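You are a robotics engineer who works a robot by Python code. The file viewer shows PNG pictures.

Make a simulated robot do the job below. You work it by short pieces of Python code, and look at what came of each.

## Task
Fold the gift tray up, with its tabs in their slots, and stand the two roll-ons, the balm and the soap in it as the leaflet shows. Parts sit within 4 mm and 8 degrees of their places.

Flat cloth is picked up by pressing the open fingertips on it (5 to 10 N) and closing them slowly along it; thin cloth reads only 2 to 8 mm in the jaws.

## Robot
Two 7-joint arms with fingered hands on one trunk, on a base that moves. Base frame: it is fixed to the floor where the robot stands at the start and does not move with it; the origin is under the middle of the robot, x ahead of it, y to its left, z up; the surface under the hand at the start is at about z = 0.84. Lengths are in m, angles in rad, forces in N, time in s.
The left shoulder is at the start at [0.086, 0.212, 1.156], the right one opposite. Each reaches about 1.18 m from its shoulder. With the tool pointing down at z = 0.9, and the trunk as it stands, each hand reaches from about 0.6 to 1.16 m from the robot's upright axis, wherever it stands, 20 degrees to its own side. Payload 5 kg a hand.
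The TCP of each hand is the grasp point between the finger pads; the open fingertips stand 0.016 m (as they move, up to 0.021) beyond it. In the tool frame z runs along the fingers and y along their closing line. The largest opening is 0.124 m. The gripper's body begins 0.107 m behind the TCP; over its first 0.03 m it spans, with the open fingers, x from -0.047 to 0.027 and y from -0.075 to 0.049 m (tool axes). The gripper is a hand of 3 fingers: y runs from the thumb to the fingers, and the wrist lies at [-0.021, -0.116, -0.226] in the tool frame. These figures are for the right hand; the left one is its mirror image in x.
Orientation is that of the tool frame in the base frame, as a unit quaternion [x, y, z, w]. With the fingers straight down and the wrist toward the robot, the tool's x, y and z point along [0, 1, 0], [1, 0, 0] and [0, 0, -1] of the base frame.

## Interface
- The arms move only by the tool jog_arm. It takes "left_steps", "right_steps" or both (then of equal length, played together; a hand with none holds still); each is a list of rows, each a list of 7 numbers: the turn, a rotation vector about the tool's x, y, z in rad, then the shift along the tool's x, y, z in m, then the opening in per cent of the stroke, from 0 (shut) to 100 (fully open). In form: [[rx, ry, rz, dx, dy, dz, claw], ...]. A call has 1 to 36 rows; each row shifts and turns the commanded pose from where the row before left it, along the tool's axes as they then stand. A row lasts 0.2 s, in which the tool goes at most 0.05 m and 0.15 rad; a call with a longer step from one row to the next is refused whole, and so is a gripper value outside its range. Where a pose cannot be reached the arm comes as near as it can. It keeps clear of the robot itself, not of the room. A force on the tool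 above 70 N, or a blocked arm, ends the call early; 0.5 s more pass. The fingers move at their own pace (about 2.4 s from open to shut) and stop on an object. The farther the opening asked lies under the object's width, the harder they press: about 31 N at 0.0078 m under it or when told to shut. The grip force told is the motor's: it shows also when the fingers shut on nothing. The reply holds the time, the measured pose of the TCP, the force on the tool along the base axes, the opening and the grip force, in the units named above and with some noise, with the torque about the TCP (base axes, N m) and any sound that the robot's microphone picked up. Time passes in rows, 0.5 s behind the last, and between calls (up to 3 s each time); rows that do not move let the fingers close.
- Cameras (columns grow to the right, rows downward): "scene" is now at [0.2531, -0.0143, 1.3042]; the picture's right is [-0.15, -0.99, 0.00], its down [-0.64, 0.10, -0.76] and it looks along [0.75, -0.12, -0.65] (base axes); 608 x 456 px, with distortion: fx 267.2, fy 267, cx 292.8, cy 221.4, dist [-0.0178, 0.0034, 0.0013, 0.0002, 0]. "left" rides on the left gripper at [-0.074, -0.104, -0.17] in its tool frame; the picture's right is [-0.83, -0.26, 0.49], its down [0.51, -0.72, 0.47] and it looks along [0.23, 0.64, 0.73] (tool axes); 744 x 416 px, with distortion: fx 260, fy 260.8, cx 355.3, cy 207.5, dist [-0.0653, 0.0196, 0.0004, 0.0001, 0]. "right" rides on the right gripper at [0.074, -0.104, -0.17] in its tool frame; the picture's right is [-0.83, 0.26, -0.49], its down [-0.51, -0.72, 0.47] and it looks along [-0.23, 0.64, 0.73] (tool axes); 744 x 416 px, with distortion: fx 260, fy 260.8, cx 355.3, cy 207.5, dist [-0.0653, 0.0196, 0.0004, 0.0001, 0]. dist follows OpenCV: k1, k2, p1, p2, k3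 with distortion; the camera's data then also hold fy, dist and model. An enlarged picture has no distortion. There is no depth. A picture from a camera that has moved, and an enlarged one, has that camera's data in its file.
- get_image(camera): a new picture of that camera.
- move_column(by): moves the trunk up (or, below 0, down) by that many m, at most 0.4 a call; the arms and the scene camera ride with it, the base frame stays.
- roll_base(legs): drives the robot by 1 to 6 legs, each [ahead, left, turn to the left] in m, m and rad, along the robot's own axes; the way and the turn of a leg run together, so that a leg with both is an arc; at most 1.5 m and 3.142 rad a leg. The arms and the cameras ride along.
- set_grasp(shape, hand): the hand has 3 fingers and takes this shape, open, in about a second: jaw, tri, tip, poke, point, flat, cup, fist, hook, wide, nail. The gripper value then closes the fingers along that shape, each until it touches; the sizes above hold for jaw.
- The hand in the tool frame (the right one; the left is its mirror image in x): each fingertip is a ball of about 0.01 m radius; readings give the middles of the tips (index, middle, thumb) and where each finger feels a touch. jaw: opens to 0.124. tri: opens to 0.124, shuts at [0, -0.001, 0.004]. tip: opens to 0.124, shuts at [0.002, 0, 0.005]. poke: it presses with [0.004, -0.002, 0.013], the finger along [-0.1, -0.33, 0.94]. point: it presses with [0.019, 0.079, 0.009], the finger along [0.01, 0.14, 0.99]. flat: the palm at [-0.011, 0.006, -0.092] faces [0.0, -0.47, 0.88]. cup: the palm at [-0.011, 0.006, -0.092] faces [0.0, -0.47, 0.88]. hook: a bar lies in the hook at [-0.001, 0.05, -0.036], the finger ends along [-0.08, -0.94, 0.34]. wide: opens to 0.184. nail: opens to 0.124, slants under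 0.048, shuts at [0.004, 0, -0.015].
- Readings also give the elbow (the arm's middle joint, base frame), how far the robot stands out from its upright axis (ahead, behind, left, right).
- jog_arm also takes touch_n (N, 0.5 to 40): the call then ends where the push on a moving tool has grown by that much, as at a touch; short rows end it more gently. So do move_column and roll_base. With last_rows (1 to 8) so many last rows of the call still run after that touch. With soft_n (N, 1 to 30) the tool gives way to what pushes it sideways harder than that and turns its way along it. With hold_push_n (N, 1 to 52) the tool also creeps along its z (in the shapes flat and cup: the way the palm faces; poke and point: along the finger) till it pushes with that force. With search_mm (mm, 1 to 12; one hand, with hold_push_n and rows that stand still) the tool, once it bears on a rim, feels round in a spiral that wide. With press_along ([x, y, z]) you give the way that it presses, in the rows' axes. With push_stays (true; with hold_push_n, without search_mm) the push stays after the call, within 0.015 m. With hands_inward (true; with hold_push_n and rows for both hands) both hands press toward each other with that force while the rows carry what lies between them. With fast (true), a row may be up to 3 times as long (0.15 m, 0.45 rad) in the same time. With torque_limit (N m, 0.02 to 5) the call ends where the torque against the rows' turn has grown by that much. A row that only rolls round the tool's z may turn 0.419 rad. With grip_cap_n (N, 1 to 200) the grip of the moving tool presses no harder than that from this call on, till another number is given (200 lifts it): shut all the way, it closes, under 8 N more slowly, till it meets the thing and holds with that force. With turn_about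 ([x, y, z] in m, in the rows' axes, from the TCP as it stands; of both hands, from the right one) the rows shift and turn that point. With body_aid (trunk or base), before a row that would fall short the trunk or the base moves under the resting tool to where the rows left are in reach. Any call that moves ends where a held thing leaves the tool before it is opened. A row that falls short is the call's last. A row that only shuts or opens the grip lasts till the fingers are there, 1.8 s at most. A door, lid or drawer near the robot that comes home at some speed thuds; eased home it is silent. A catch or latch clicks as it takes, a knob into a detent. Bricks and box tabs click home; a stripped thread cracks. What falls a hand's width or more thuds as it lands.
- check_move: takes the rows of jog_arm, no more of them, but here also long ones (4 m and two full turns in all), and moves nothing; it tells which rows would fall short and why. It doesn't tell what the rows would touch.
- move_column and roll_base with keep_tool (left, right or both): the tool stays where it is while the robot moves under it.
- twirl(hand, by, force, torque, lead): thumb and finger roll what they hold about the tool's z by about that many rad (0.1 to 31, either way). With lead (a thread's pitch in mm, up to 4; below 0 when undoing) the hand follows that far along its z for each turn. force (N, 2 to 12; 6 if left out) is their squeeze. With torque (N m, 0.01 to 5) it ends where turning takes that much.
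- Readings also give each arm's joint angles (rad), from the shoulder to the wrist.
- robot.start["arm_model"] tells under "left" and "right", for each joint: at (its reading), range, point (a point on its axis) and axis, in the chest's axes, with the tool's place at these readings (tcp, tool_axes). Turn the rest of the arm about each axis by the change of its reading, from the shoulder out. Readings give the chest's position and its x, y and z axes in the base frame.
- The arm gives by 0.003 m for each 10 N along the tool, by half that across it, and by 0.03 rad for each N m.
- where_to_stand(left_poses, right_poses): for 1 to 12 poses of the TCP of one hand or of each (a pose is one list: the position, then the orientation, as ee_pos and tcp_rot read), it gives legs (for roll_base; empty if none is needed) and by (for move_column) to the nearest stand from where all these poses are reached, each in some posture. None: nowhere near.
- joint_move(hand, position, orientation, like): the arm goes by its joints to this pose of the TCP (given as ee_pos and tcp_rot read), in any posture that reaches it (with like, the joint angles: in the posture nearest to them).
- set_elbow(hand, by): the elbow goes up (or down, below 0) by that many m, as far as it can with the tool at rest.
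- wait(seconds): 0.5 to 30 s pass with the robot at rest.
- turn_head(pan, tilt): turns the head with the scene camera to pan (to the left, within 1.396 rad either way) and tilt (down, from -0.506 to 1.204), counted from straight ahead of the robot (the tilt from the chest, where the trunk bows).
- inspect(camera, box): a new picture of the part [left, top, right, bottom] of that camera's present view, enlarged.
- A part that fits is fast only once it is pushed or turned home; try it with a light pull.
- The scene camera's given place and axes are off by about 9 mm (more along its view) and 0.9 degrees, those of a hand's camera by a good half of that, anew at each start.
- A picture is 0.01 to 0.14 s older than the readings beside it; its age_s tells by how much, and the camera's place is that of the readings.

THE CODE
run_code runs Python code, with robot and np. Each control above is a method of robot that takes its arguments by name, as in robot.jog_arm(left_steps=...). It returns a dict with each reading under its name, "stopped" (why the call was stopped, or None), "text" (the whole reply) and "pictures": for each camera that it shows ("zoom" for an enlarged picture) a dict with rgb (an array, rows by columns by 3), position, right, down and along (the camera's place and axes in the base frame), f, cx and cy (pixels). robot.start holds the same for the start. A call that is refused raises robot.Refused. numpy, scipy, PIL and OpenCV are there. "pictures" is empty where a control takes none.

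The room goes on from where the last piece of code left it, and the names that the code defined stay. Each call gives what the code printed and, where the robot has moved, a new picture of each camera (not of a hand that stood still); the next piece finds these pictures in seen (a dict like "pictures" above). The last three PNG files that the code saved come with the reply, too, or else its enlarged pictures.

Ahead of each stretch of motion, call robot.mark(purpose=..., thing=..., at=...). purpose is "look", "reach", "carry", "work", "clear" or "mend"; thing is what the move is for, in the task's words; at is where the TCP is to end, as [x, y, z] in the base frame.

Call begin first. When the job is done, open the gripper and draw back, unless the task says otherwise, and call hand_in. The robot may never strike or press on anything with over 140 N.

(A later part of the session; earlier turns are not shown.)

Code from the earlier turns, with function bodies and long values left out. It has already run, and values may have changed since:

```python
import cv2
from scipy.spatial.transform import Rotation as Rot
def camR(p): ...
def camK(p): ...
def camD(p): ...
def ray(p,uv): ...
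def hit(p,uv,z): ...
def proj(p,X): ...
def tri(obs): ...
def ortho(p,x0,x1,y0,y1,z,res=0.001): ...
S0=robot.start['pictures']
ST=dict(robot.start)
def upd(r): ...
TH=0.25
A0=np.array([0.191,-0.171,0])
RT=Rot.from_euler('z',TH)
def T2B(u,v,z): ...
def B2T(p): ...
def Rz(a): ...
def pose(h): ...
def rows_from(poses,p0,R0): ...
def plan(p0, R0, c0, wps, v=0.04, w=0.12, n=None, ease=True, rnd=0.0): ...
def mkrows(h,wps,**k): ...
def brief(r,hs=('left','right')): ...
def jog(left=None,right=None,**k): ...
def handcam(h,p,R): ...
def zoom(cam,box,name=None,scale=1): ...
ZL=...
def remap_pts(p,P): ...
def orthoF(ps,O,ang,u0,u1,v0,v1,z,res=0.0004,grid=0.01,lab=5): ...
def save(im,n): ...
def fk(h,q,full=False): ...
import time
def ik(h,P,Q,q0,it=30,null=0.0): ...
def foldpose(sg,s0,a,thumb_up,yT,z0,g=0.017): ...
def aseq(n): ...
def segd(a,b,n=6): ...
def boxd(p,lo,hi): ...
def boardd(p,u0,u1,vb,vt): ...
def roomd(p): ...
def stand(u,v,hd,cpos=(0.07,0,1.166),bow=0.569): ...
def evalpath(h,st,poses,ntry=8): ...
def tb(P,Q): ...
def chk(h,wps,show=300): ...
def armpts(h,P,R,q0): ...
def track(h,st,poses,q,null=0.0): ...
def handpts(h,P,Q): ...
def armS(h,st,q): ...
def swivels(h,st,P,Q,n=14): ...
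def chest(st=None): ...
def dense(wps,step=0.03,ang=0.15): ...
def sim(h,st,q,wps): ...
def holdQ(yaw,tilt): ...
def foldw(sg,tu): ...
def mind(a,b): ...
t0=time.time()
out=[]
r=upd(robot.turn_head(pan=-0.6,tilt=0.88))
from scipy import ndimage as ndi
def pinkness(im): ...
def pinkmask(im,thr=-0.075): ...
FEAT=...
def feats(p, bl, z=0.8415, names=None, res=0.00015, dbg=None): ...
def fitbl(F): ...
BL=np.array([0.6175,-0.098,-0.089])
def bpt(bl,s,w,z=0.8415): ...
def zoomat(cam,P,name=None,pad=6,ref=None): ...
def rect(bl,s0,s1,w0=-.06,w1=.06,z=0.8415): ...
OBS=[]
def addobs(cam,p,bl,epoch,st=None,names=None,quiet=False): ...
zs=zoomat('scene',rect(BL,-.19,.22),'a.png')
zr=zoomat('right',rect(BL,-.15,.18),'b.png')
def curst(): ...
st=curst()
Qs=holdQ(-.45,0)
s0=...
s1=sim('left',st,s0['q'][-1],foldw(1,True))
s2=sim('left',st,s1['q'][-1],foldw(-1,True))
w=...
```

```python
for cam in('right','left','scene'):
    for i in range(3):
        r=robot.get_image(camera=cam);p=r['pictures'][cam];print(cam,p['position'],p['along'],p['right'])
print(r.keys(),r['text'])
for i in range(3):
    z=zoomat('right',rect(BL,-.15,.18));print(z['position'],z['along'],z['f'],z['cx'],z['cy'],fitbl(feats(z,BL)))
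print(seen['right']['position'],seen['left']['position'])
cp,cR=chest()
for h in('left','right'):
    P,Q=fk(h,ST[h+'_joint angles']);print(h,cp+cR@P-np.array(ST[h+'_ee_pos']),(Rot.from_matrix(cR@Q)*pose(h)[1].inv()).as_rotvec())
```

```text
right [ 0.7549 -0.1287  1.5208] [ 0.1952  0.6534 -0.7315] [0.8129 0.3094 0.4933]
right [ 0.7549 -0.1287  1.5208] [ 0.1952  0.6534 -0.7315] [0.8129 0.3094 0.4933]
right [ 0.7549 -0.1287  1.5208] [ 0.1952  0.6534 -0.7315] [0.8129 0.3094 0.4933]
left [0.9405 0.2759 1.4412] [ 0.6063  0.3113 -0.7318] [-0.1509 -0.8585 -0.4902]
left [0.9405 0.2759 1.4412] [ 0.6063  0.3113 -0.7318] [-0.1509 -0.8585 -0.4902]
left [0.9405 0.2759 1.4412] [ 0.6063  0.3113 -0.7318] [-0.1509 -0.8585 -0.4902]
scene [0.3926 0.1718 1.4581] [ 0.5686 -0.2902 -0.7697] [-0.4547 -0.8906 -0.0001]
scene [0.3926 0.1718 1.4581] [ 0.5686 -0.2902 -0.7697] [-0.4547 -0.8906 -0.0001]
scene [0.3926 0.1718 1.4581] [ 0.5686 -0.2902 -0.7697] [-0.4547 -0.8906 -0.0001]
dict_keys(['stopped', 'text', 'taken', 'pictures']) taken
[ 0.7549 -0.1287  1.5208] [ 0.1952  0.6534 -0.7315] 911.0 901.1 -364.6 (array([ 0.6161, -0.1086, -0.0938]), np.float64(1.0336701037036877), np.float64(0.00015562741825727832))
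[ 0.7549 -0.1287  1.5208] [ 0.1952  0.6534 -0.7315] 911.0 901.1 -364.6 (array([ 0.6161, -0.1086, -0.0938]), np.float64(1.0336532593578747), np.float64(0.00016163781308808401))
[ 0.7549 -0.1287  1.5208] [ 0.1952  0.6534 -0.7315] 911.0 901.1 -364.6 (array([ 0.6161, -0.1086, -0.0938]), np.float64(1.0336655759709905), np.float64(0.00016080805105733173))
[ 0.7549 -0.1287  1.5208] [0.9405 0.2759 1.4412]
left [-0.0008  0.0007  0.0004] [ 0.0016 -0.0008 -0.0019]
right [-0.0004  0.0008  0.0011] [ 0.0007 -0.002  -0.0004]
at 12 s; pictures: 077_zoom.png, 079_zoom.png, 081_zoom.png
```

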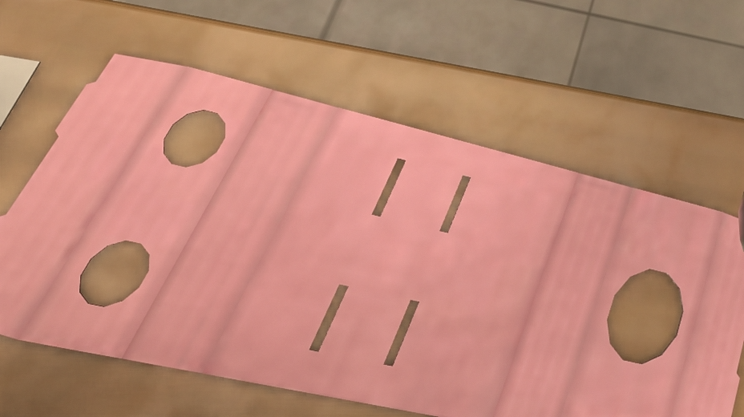

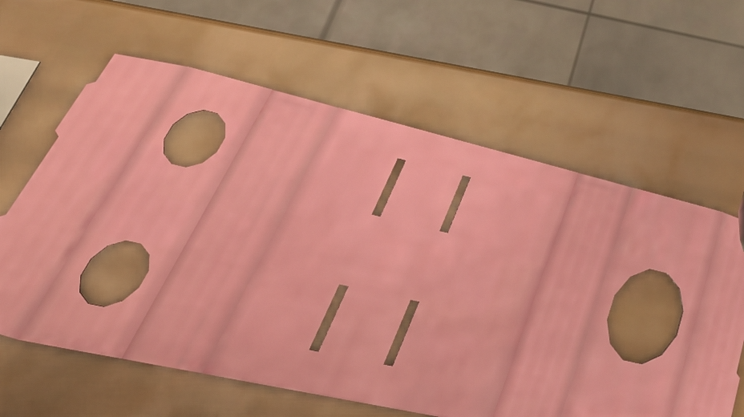

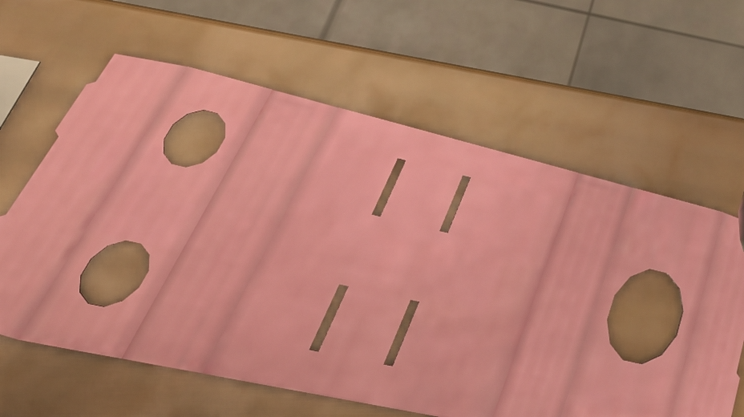

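```python
def TR(yaw,tilt=0): return RT*Rot.from_matrix(holdQ(yaw,tilt))
Rs=TR(-.45)
pA=bpt(BL,0.009,-0.012,0.96)+RT.apply([0.02,0.02,0])
rows=mkrows('left',[(T2B(0.84,0.14,1.03),TR(-.3),90),(pA,Rs,73)],rnd=3)
print(len(rows),robot.check_move(left_steps=rows)['text'][:60])
robot.mark(purpose='reach',thing='gift tray',at=pA.tolist())
r=jog(left=rows);print(ST['left_fingertips'],ST['left_joint angles'],B2T(ST['left_elbow']))
```

```text
18 every row is in reach
left fingertips at the last pose, as n
t 16.0 stopped: None
  left [ 0.8369 -0.0979  0.9596] q [ 0.774  0.633  0.001 -0.001] F [-0.2, -0.4, -0.4] T [0.0, 0.0, -0.01] open 0.0893 grip 0.1
  * left joints allow a turn about the tool's z of : [2.618, -1.222]
[[-0.0077, 0.0549, 0.0052], [0.0152, 0.0553, 0.0046], [-0.0003, -0.0558, 0.0033]] [1.541, -0.108, -1.491, 1.618, 0.571, -1.552, 1.319] [0.6164 0.4179 1.1399]
at 16 s; pictures: scene, left
```

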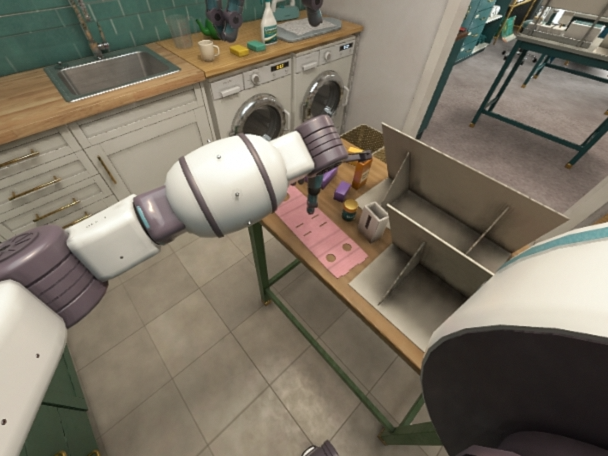

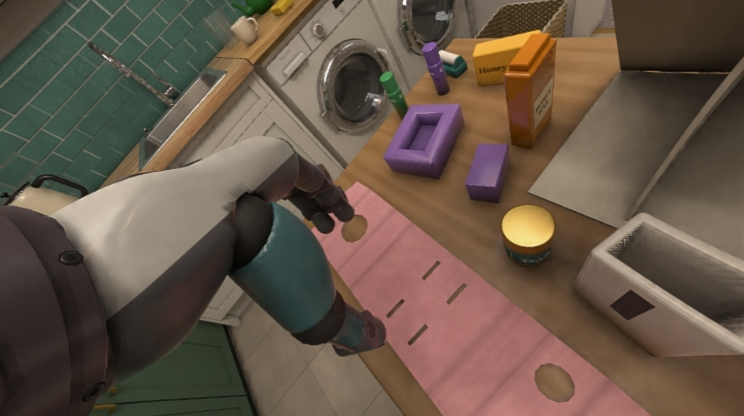

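```python
P3=seen['left'];ST3=dict(ST)
def camrel(h,p,st=None):
    st=st or ST;P,R=np.array(st[h+'_ee_pos']),Rot.from_quat(st[h+'_tcp_rot']);return R.inv().apply(p['position']-P),R.inv().apply(p['along'])
print(camrel('left',P3))
z1=zoomat('left',rect(BL,-.03,.03,-.05,.05),'a.png');addobs('left',z1,BL,1)
z2=zoomat('left',rect(BL,-.14,.18,-.06,.06),'b.png');addobs('left',z2,BL,1,names=['h1p','h1m'])
ZI=[zoom('left',b) for b in([370,35,470,125],[465,20,565,100],[490,195,570,275],[310,170,400,260])]
save(np.vstack([np.hstack([ZI[0]['rgb'],ZI[1]['rgb']]),np.hstack([ZI[2]['rgb'],ZI[3]['rgb']])]),'c.png')
save(orthoF([P3,z2,z1],A0,TH,0.40,0.90,-0.2,0.02,0.8415,res=0.0003125),'a.png')
```

```text
(array([-0.0736, -0.104 , -0.1713]), array([0.2328, 0.6404, 0.7319]))
left {'s1p': np.float64(0.98), 's1m': np.float64(1.0), 's2p': np.float64(0.96), 's2m': np.float64(0.96)} (array([ 0.619 , -0.0983, -0.0924]), np.float64(0.9931789907401012), np.float64(0.00020108477829576985))
left {'h1m': np.float64(0.97)}
at 16 s; pictures: b.png, c.png, a.png
```

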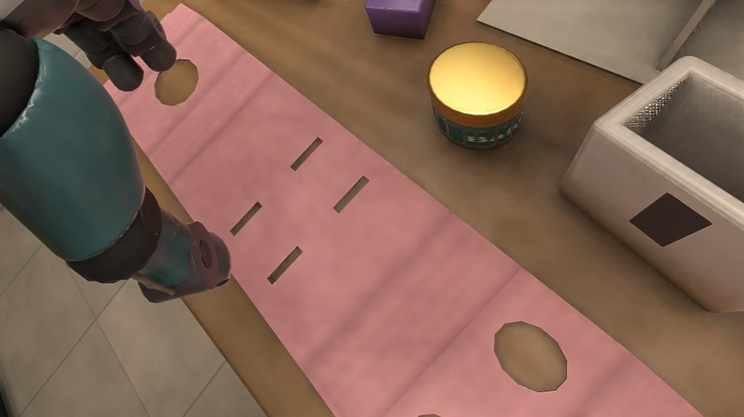

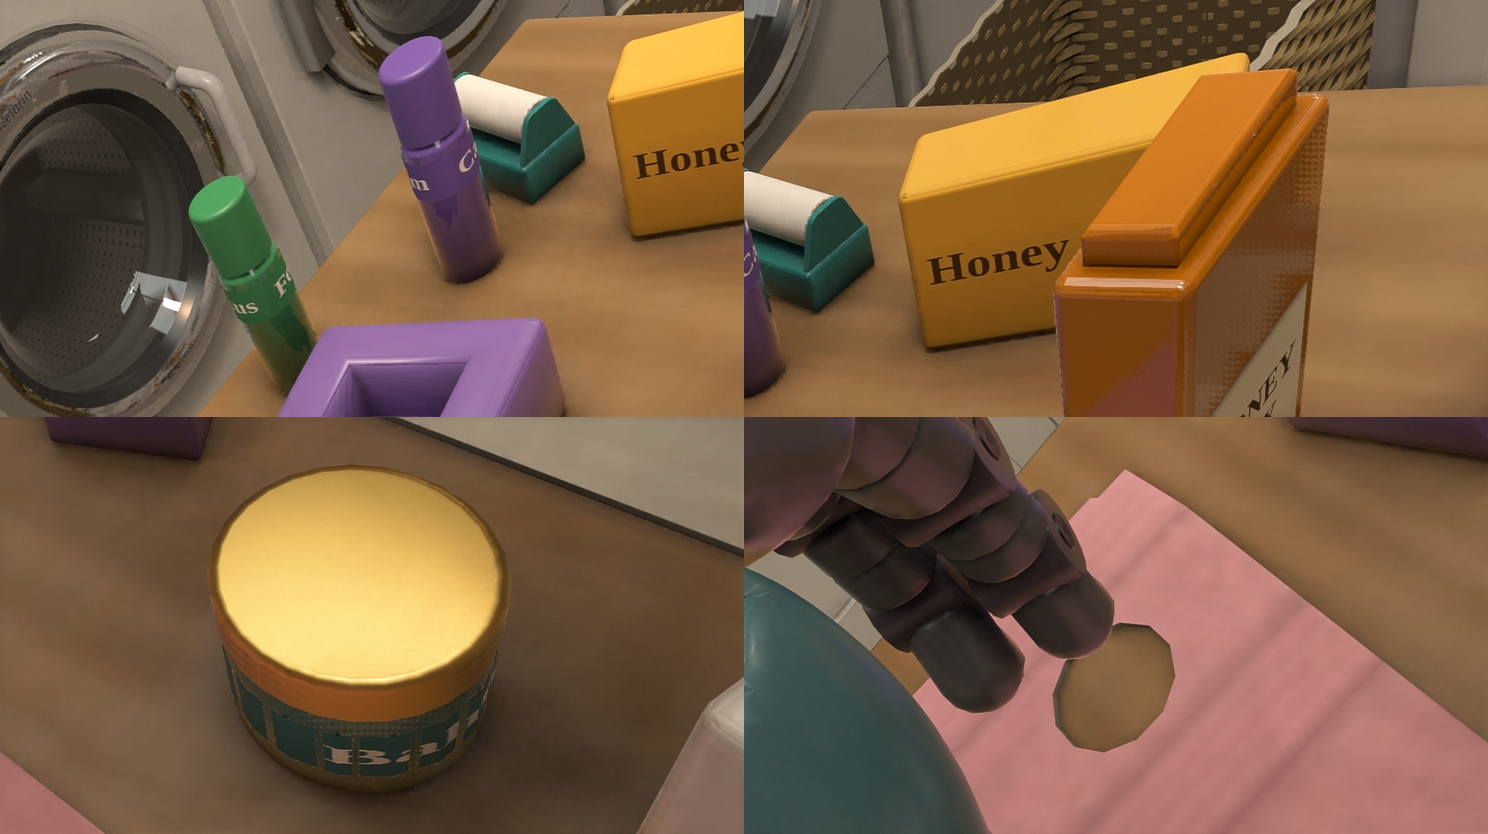

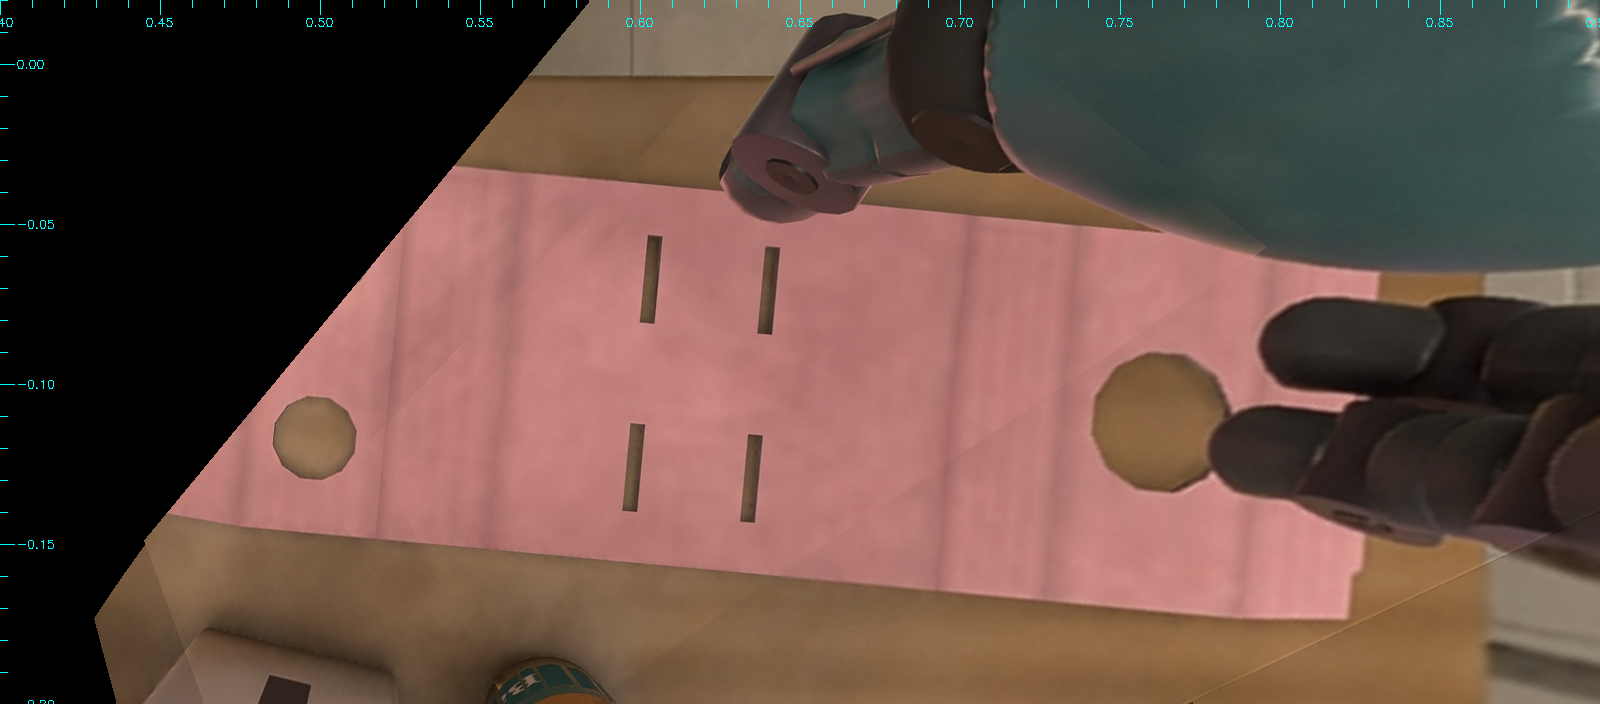

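```python
BL=np.array([0.6188,-0.0982,-0.092])
Rs=TR(-.45,-0.015)
pB=bpt(BL,0.009,-0.012,0.870)
robot.mark(purpose='reach',thing='gift tray',at=bpt(BL,0.009,-0.012,0.855).tolist())
r=jog(left=mkrows('left',[(pB,Rs,73)],v=0.03))
z1=zoomat('left',rect(BL,-.03,.03,-.05,.05),'a.png');addobs('left',z1,BL,1)
r=jog(left=[[0,0,0,0,0,0.002,73]]*12,touch_n=5)
print(r['text'])
```

```text
t 17.5 stopped: None
  left [ 0.8242 -0.1231  0.8704] q [0.774 0.633 0.003 0.005] F [0.0, -0.7, 0.1] T [-0.01, 0.03, -0.01] open 0.0893 grip 0.0
  * left joints allow a turn about the tool's z of : [2.443, -0.873]
left {'s1m': np.float64(0.95), 's2m': np.float64(0.94)} (array([ 0.6187, -0.0993, -0.0953]), np.float64(0.9759152962373541), np.float64(2.168404344971009e-19))
t 19.8 stopped: stopped in row 9 (left hand): the force on the tool changed by as much as was asked; the commanded pose now lies on the row's line, as far along as the tool got
  left [ 0.8252 -0.1251  0.859 ] q [0.775 0.632 0.002 0.006] F [0.7, -0.4, -0.2] T [0.02, 0.01, -0.01] open 0.0896 grip 0.0
  * left joints allow a turn about the tool's z of : [2.443, -0.873]
  * stopped in row 9 (left hand) : the force on the tool changed by as much as was asked; the commanded pose now lies on the row's line, as far along as the tool got
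t: 19.8
left_ee_pos: [0.8252, -0.1251, 0.859]
left_tcp_rot: [0.775, 0.632, 0.002, 0.006]
left_force: [0.7, -0.4, -0.2]
left_wrist_torque: [0.02, 0.01, -0.01]
left_opening: 0.0896
left_grasp_force: 0.0
left_shape: jaw
left_fingertips: [[-0.009, 0.0539, 0.0045], [0.0152, 0.0553, 0.0046], [-0.0003, -0.0558, 0.0033]]
left_joint angles: [1.429, -0.15, -1.599, 1.504, 0.447, -1.433, 1.372]
left_elbow: [0.6629, 0.3605, 1.0938]
right_ee_pos: [0.8234, -0.0212, 1.3482]
right_tcp_rot: [-0.029, 1.0, 0.001, -0.001]
right_force: [-0.3, -0.8, -0.1]
right_wrist_torque: [0.0, -0.01, -0.03]
right_opening: 0.1235
right_grasp_force: 0.1
right_shape: jaw
right_fingertips: [[0.0095, 0.0712, 0.0028], [-0.0159, 0.0721, 0.0052], [0.0004, -0.0717, 0.0026]]
right_joint angles: [-0.178, 2.073, 0.792, 1.799, 2.571, -1.285, -0.991]
right_elbow: [0.4927, -0.3926, 1.519]
left joints allow a turn about the tool's z of: [2.443, -0.873]
trunk travel left (down, up): [-0.499, 0.065]
robot x, y, heading: [0.2204, 0.1969, 0.13]
stands out: [0.656, 0.26, 0.287, 0.712]
chest position: [0.2486, 0.2021, 1.3184]
chest axes: [[0.9336, 0.1204, -0.3375], [-0.1279, 0.9918, 0.0], [0.3347, 0.0432, 0.9413]]
head pan, tilt: [-0.6, 0.878]
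stopped in row 9 (left hand): the force on the tool changed by as much as was asked; the commanded pose now lies on the row's line, as far along as the tool got
at 20 s; pictures: scene, left, a.png
```

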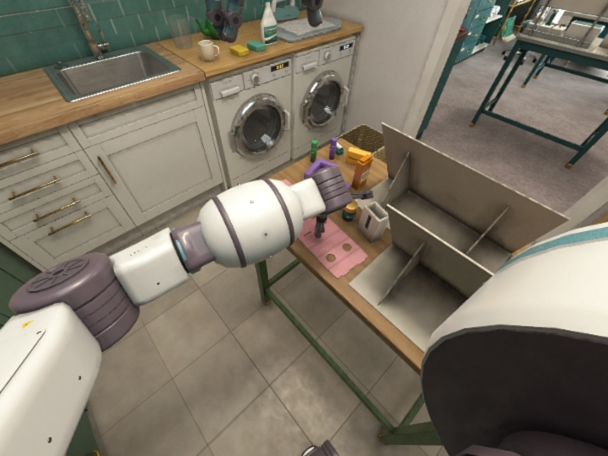

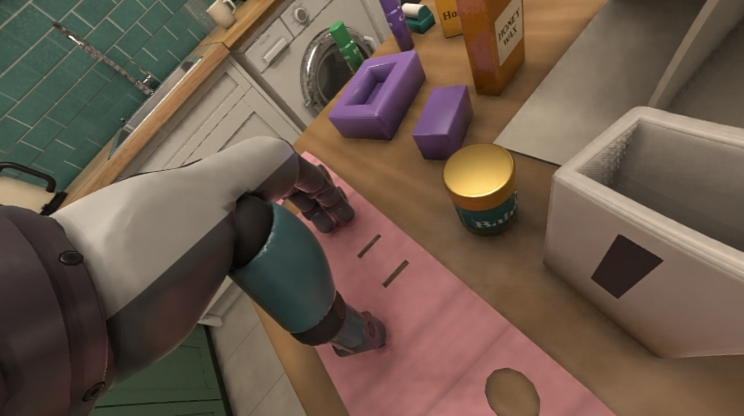

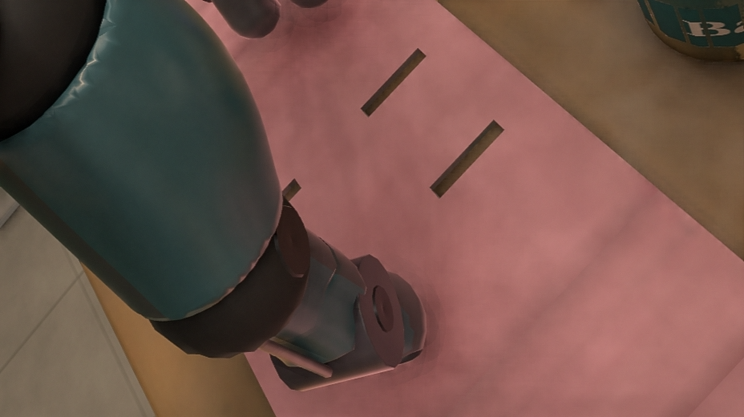

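```python
def blmove(h,b0,b1):
    P,R=pose(h);D=Rz(b1[2]-b0[2]);o0=T2B(b0[0],b0[1],0);o1=T2B(b1[0],b1[1],0)
    return o1+D.apply(P-o0),D*R
BL2=np.array([0.7150,-0.031,0.0])
BM=BL+0.7*(BL2-BL)
P,R=blmove('left',BL,BM)
robot.mark(purpose='work',thing='gift tray',at=blmove('left',BL,BL2)[0].tolist())
rows=[[0,0,0,0,0,0,73]]*4+mkrows('left',[(P,R,73)],v=0.01)
r=jog(left=rows,hold_push_n=6,push_stays=True);print(ST['left_fingertips'])
z1=zoomat('left',rect(BM,-.03,.03,-.05,.05),'a.png');F=feats(z1,BM);print(BM,{k:round(v[2],2) for k,v in F.items()},fitbl(F) if len(F)>1 else None)
```

```text
t 23.3 stopped: None
  left [ 0.8794 -0.0624  0.859 ] q [0.756 0.654 0.004 0.007] F [-2.3, -2.0, 6.5] T [0.04, 0.11, -0.02] open 0.0915 grip 0.1
  * left_still pressing with : 6
  * left_touch : [None, [0.017, 0.0561, 0.0163], [-0.0061, -0.0628, 0.0147]]
  * left joints allow a turn about the tool's z of : [2.618, -1.396]
[[-0.0084, 0.0551, 0.0054], [0.0159, 0.0561, 0.0049], [0.0003, -0.0547, 0.0035]]
[ 0.6861 -0.0512 -0.0276] {} None
at 23 s; pictures: scene, left, a.png
```

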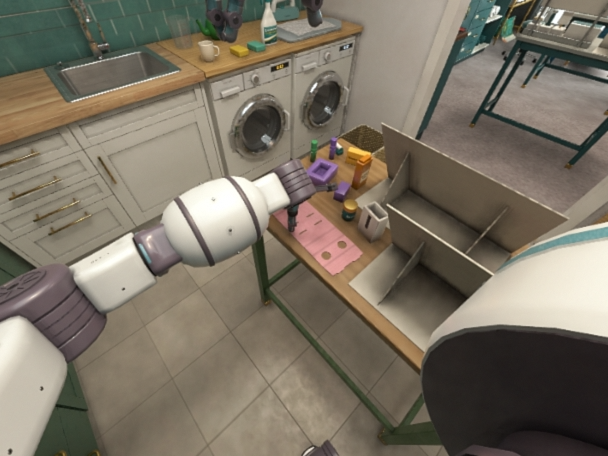

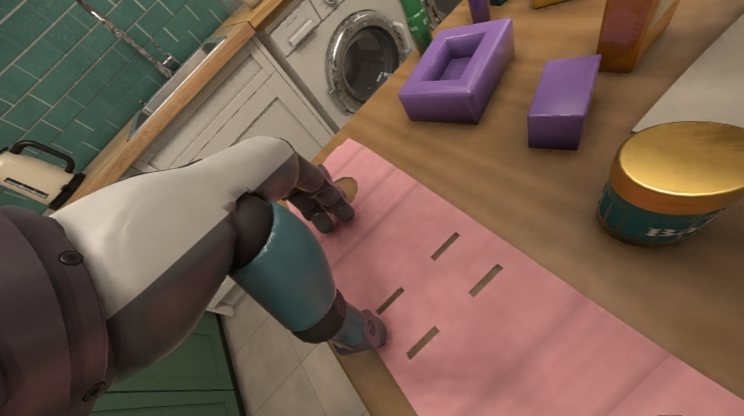

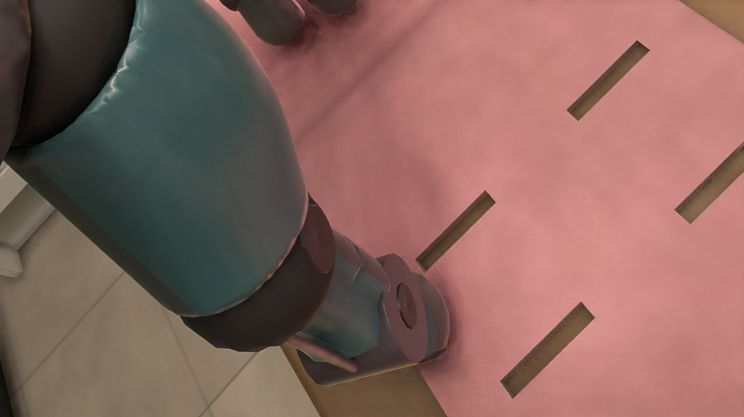

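```python
P4=seen['left']
for uv in[(445,246),(486,280),(390,301),(423,342)]:print(B2T(hit(P4,uv,0.8425)))
g=np.mean([B2T(hit(P4,uv,0.8425)) for uv in[(445,246),(486,280),(390,301),(423,342)]],0)
Bg=np.array([g[0],g[1],-0.05])
z1=zoomat('left',rect(Bg,-.03,.03,-.05,.05));F=feats(z1,Bg,z=0.843);print({k:round(v[2],2) for k,v in F.items()},fitbl(F))
save(orthoF([P4,z1],A0,TH,0.40,0.90,-0.2,0.04,0.843,res=0.0003125),'a.png')
print(B2T(ST['left_ee_pos']))
```

```text
[ 0.6495 -0.1228  0.8425]
[ 0.6128 -0.1205  0.8425]
[ 0.6533 -0.0648  0.8425]
[ 0.6171 -0.0626  0.8425]
{'s1p': np.float64(0.96), 's1m': np.float64(0.97), 's2p': np.float64(0.96), 's2m': np.float64(0.94)} (array([ 0.6332, -0.0923, -0.0712]), np.float64(0.9820592153115153), np.float64(0.0001990550627629121))
[ 0.6939 -0.0651  0.859 ]
at 23 s; pictures: a.png
```

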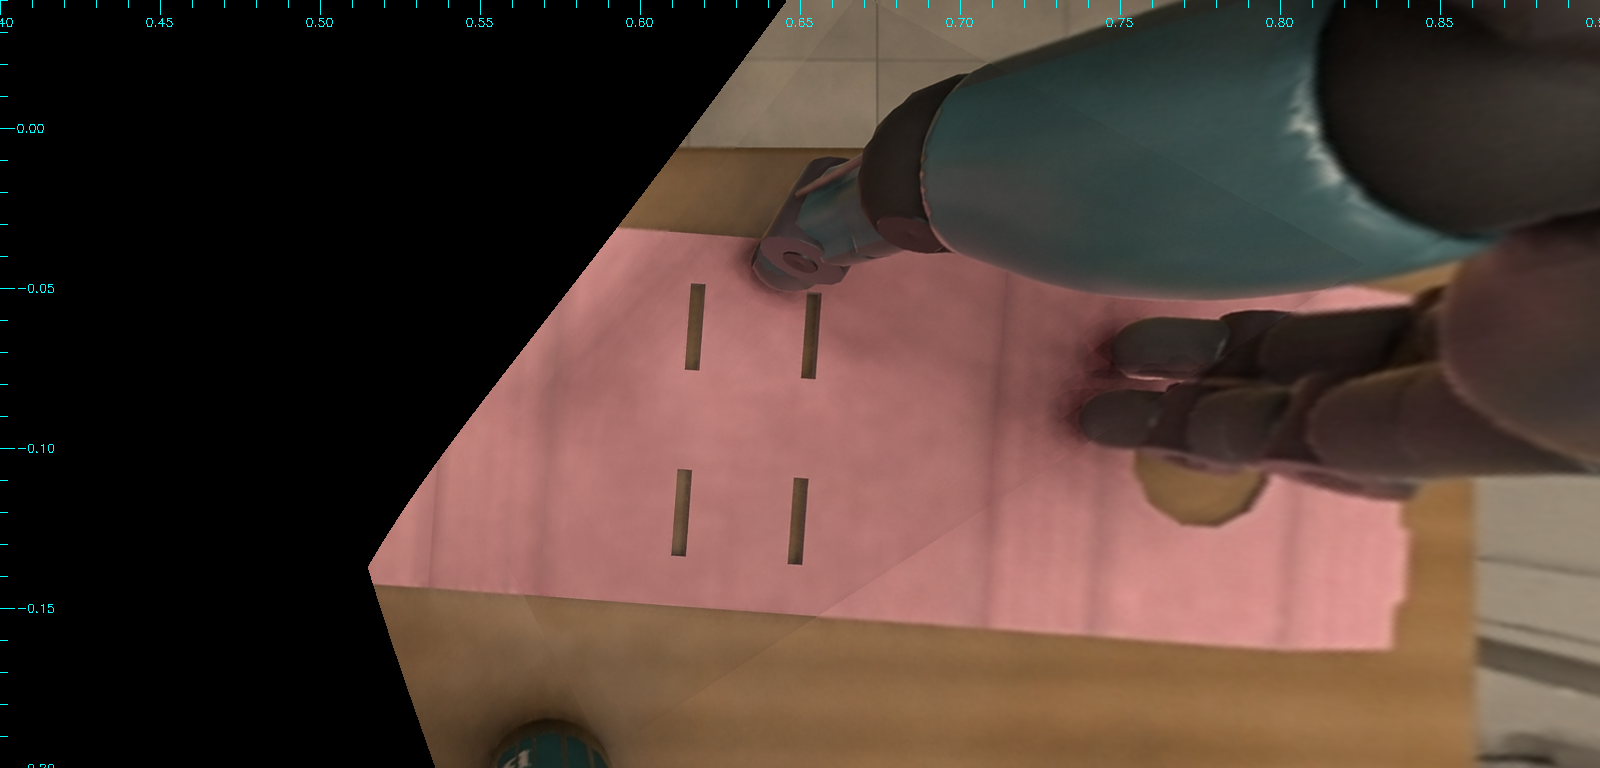

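```python
BL=np.array([0.6332,-0.0923,-0.0712])
P,R=pose('left');print(R.as_matrix())
cpt=np.array([0.004,0.056,0.016]);C=P+R.apply(cpt)
yaw=np.arctan2(*R.apply([0,1,0])[[1,0]])-TH
R1=TR(yaw,0.07)*Rot.from_rotvec([0,0.015,0]);print(R1.apply([[ -0.0084,0.0551,0.0054],[0.0159,0.0561,0.0049],[0.0003,-0.0547,0.0035]]))
P1_=C-R1.apply(cpt)
d=RT.apply([0.042,0.022,0])
robot.mark(purpose='mend',thing='gift tray',at=(P1_+d).tolist())
ps=plan(P,R,73,[(P1_,R1,73)],n=3)+plan(P1_,R1,73,[(P1_+d,R1,73)],v=0.008)
r=jog(left=rows_from(ps,P,R),hold_push_n=6,push_stays=True);print(ST['left_fingertips'])
def findbl(cam,guess,z=0.843,name=None,s0=-.035,s1=.035):
    zz=zoomat(cam,rect(guess,s0,s1,-.055,.055),name);F=feats(zz,guess,z=z)
    print(cam,{k:round(float(v[2]),2) for k,v in F.items()},fitbl(F) if len(F)>1 else None);return zz,F
p=robot.get_image(camera='left')['pictures']['left']
save(orthoF([p],A0,TH,0.45,0.95,-0.2,0.04,0.843,res=0.0003125),'a.png')
```

```text
[[ 0.144   0.9895  0.0152]
 [ 0.9896 -0.1439 -0.0054]
 [-0.0031  0.0158 -0.9999]]
[[ 0.0528 -0.0161 -0.0094]
 [ 0.0574  0.0078 -0.0086]
 [-0.0542  0.0082  0.0003]]
t 25.9 stopped: None
  left [ 0.9159 -0.0306  0.8614] q [ 0.755  0.655 -0.012 -0.027] F [-1.8, 0.4, 7.1] T [0.0, -0.33, -0.08] open 0.0902 grip 0.2
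  * left_still pressing with : 6
  * left_touch : [[-0.0136, 0.0595, 0.0154], [0.0101, 0.056, 0.0152], None]
  * left joints allow a turn about the tool's z of : [2.269, -1.396]
[[-0.0091, 0.0551, 0.0049], [0.0151, 0.056, 0.004], [0.0003, -0.0566, 0.0038]]
at 26 s; pictures: scene, left, a.png
```

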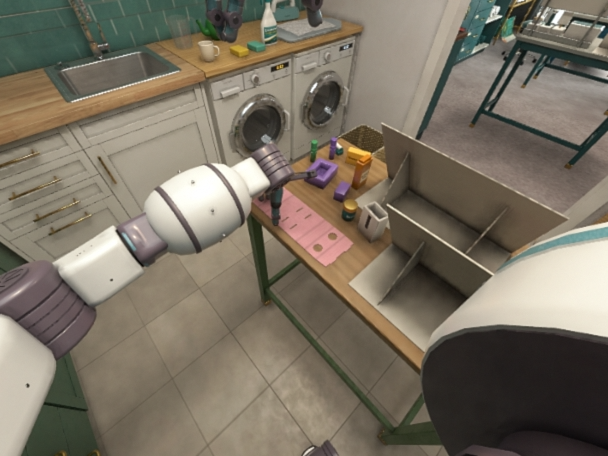

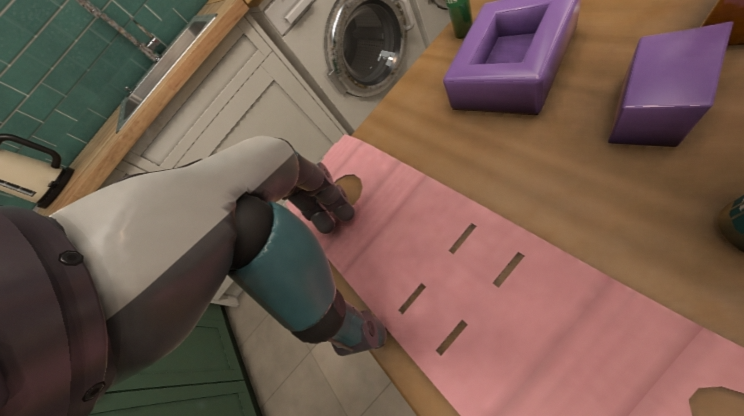

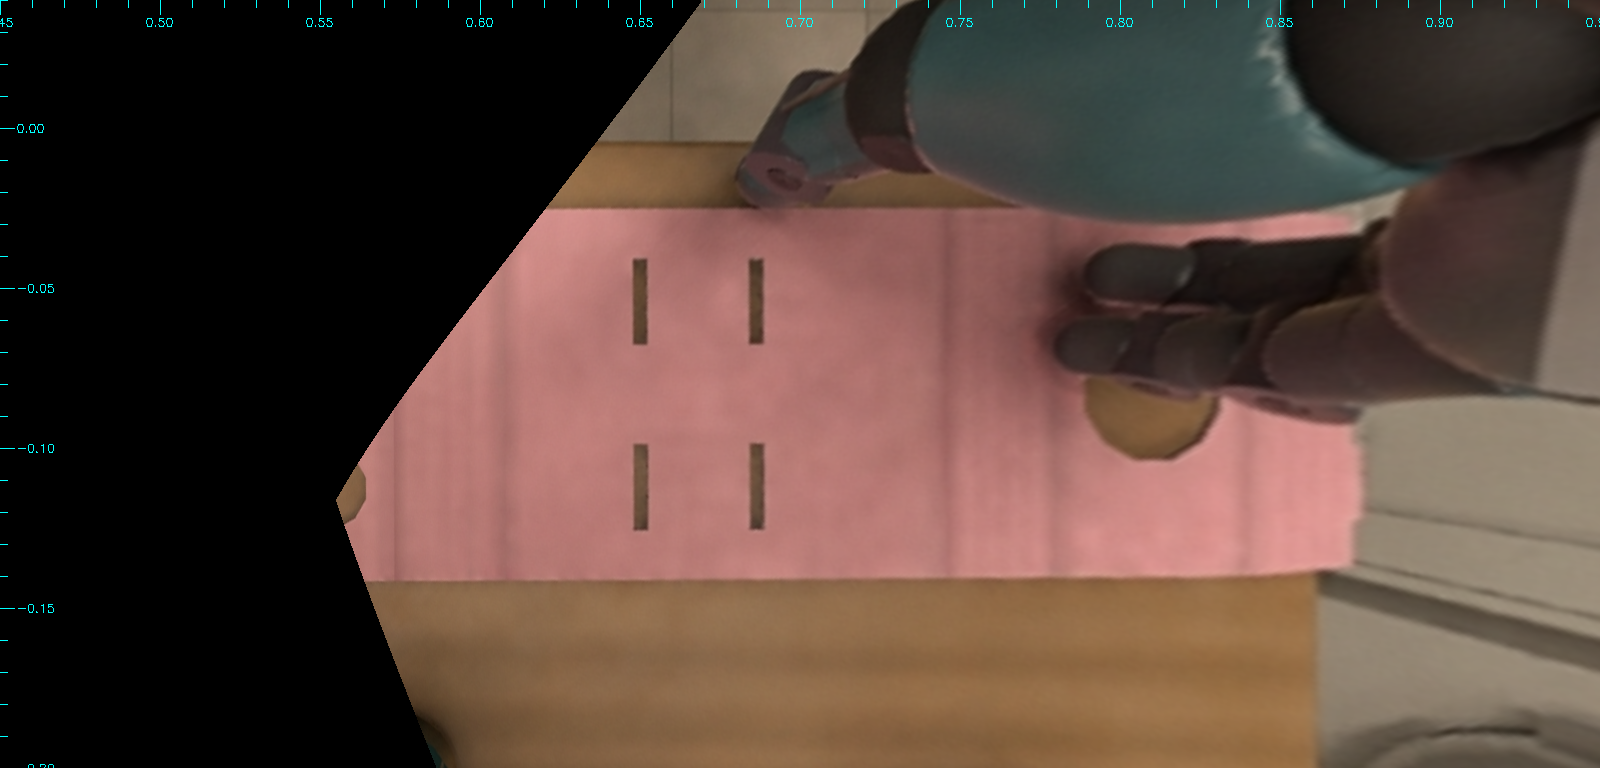

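```python
zz,F=findbl('left',np.array([0.668,-0.083,0.005]));BL=fitbl(F)[0]
P,R=pose('left');R1=TR(-.36,0.07)*Rot.from_rotvec([0,0.015,0])
cpt=np.array([0.003,0.056,0.0155]);zc=(P+R.apply(cpt))[2];print(zc)
Pn=bpt(BL,0.010,-0.014,zc+0.001)-R1.apply(cpt)
robot.mark(purpose='reach',thing='gift tray',at=Pn.tolist())
r=jog(left=mkrows('left',[(P+[0,0,0.012],R,73),(Pn+[0,0,0.012],R1,73),(Pn,R1,73)],v=0.022,rnd=0.5))
P,R=pose('left');d=RT.apply([0.028,0.032,0])
robot.mark(purpose='work',thing='gift tray',at=(P+d).tolist())
r=jog(left=[[0,0,0,0,0,0,73]]*4+mkrows('left',[(P+d,R,73)],v=0.008),hold_push_n=6,push_stays=True)
Bg=BL+[0.028,0.032,0];zz,F=findbl('left',Bg,name='b.png')
p=robot.get_image(camera='left')['pictures']['left']
save(orthoF([p],A0,TH,0.45,0.95,-0.2,0.04,0.843,res=0.0003125),'a.png')
```

```text
left {'s1p': 0.95, 's1m': 0.95, 's2p': 0.93, 's2m': 0.95} (array([ 0.668 , -0.083 ,  0.0047]), np.float64(0.9737486586697836), np.float64(8.225190627490875e-05))
0.8428151354654309
t 28.0 stopped: None
  left [ 0.818  -0.0926  0.8631] q [ 0.744  0.667 -0.02  -0.036] F [0.6, -0.3, 4.1] T [0.04, -0.21, -0.03] open 0.0902 grip 0.0
  * left_touch : [None, [0.0096, 0.0546, 0.0157], None]
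  * left joints allow a turn about the tool's z of : [2.618, -1.047]
t 30.7 stopped: None
  left [ 0.8363 -0.0578  0.8626] q [ 0.745  0.666 -0.02  -0.032] F [-0.3, -1.4, 6.9] T [-0.05, -0.33, -0.11] open 0.0904 grip 0.1
  * left_still pressing with : 6
  * left_touch : [None, [0.0118, 0.0552, 0.0154], None]
  * left joints allow a turn about the tool's z of : [2.793, -1.396]
left {'s1m': 0.94} None
at 31 s; pictures: scene, left, b.png, a.png
```

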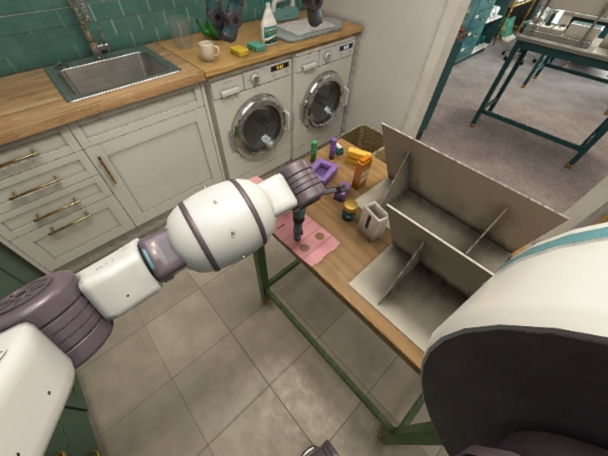

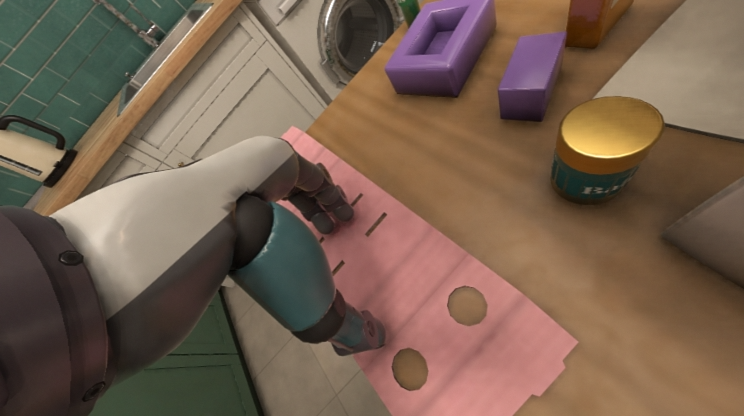

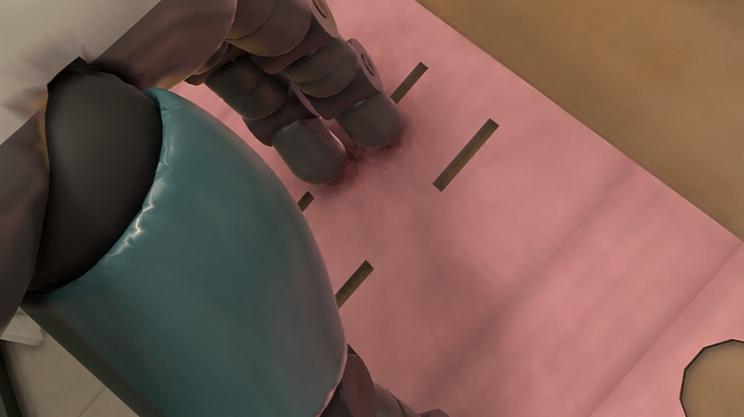

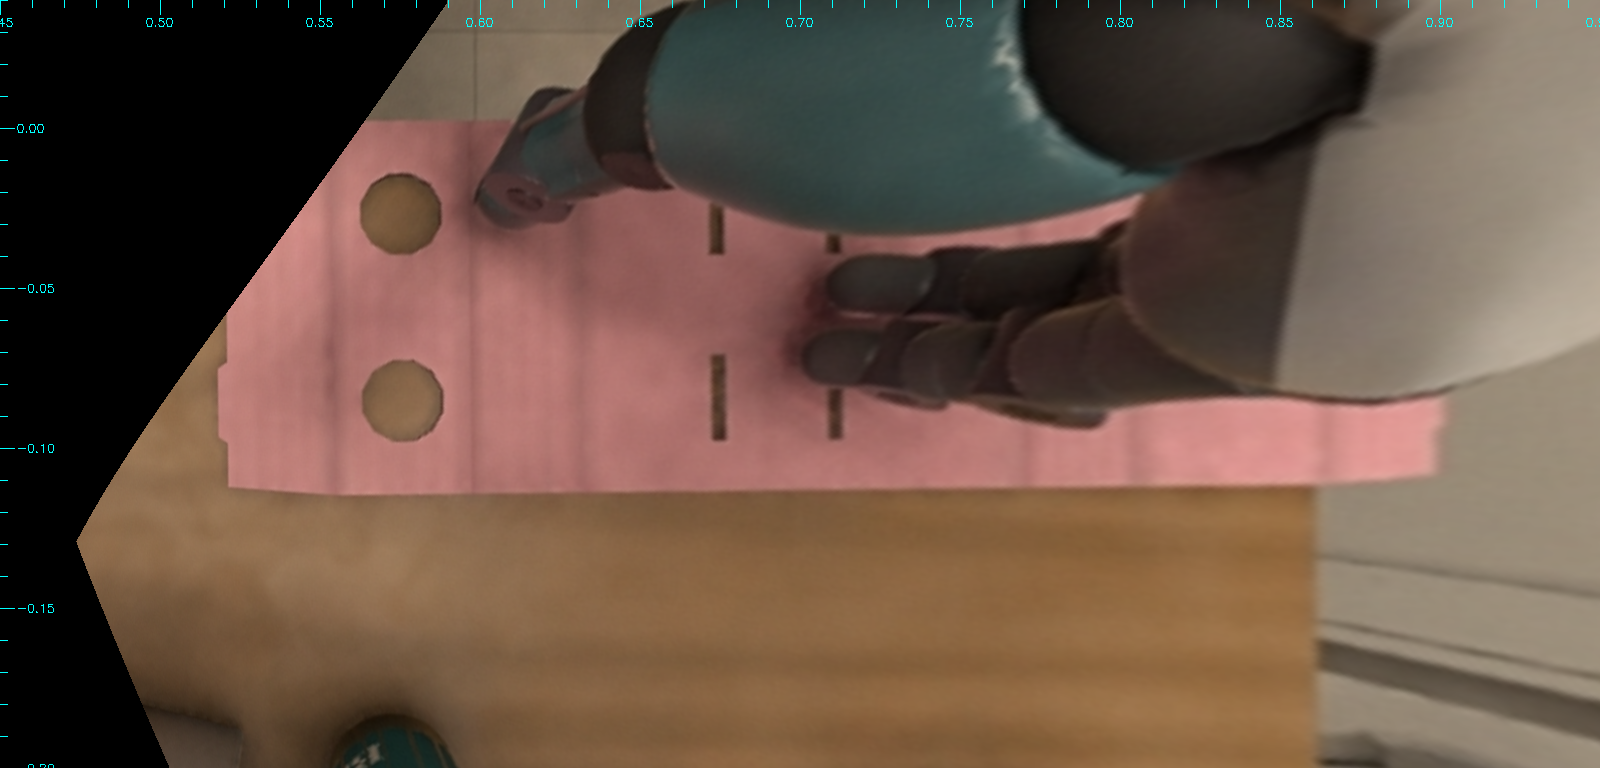

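```python
P,R=pose('left');d=RT.apply([0.020,0.025,0])
C=P+R.apply([0.012,0.055,0.0155]);D=Rz(-0.02);Pn=C+d+D.apply(P-C)
robot.mark(purpose='work',thing='gift tray',at=Pn.tolist())
r=jog(left=mkrows('left',[(Pn,D*R,73)],v=0.008),hold_push_n=6,push_stays=True)
Bg=np.array([0.712,-0.031,0.009]);zz,F=findbl('left',Bg,s0=-.14,s1=0.03)
p=robot.get_image(camera='left')['pictures']['left']
save(orthoF([p,zz],A0,TH,0.45,0.95,-0.2,0.04,0.843,res=0.0003125),'a.png')
zs=zoomat('scene',rect(Bg,-.19,.22),'b.png')
```

```text
t 32.5 stopped: None
  left [ 0.8508 -0.0264  0.8638] q [ 0.749  0.661 -0.019 -0.03 ] F [-1.3, -1.9, 6.2] T [0.0, -0.31, -0.06] open 0.0905 grip 0.1
  * left_still pressing with : 6
  * left_touch : [None, [0.0126, 0.0561, 0.0163], None]
  * left joints allow a turn about the tool's z of : [2.967, -1.745]
left {'s1m': 0.92, 'h1p': 0.93, 'h1m': 0.93} (array([ 0.7097, -0.0323,  0.0189]), np.float64(0.9780469426683109), np.float64(0.00010343823959747032))
at 33 s; pictures: scene, left, a.png, b.png
```

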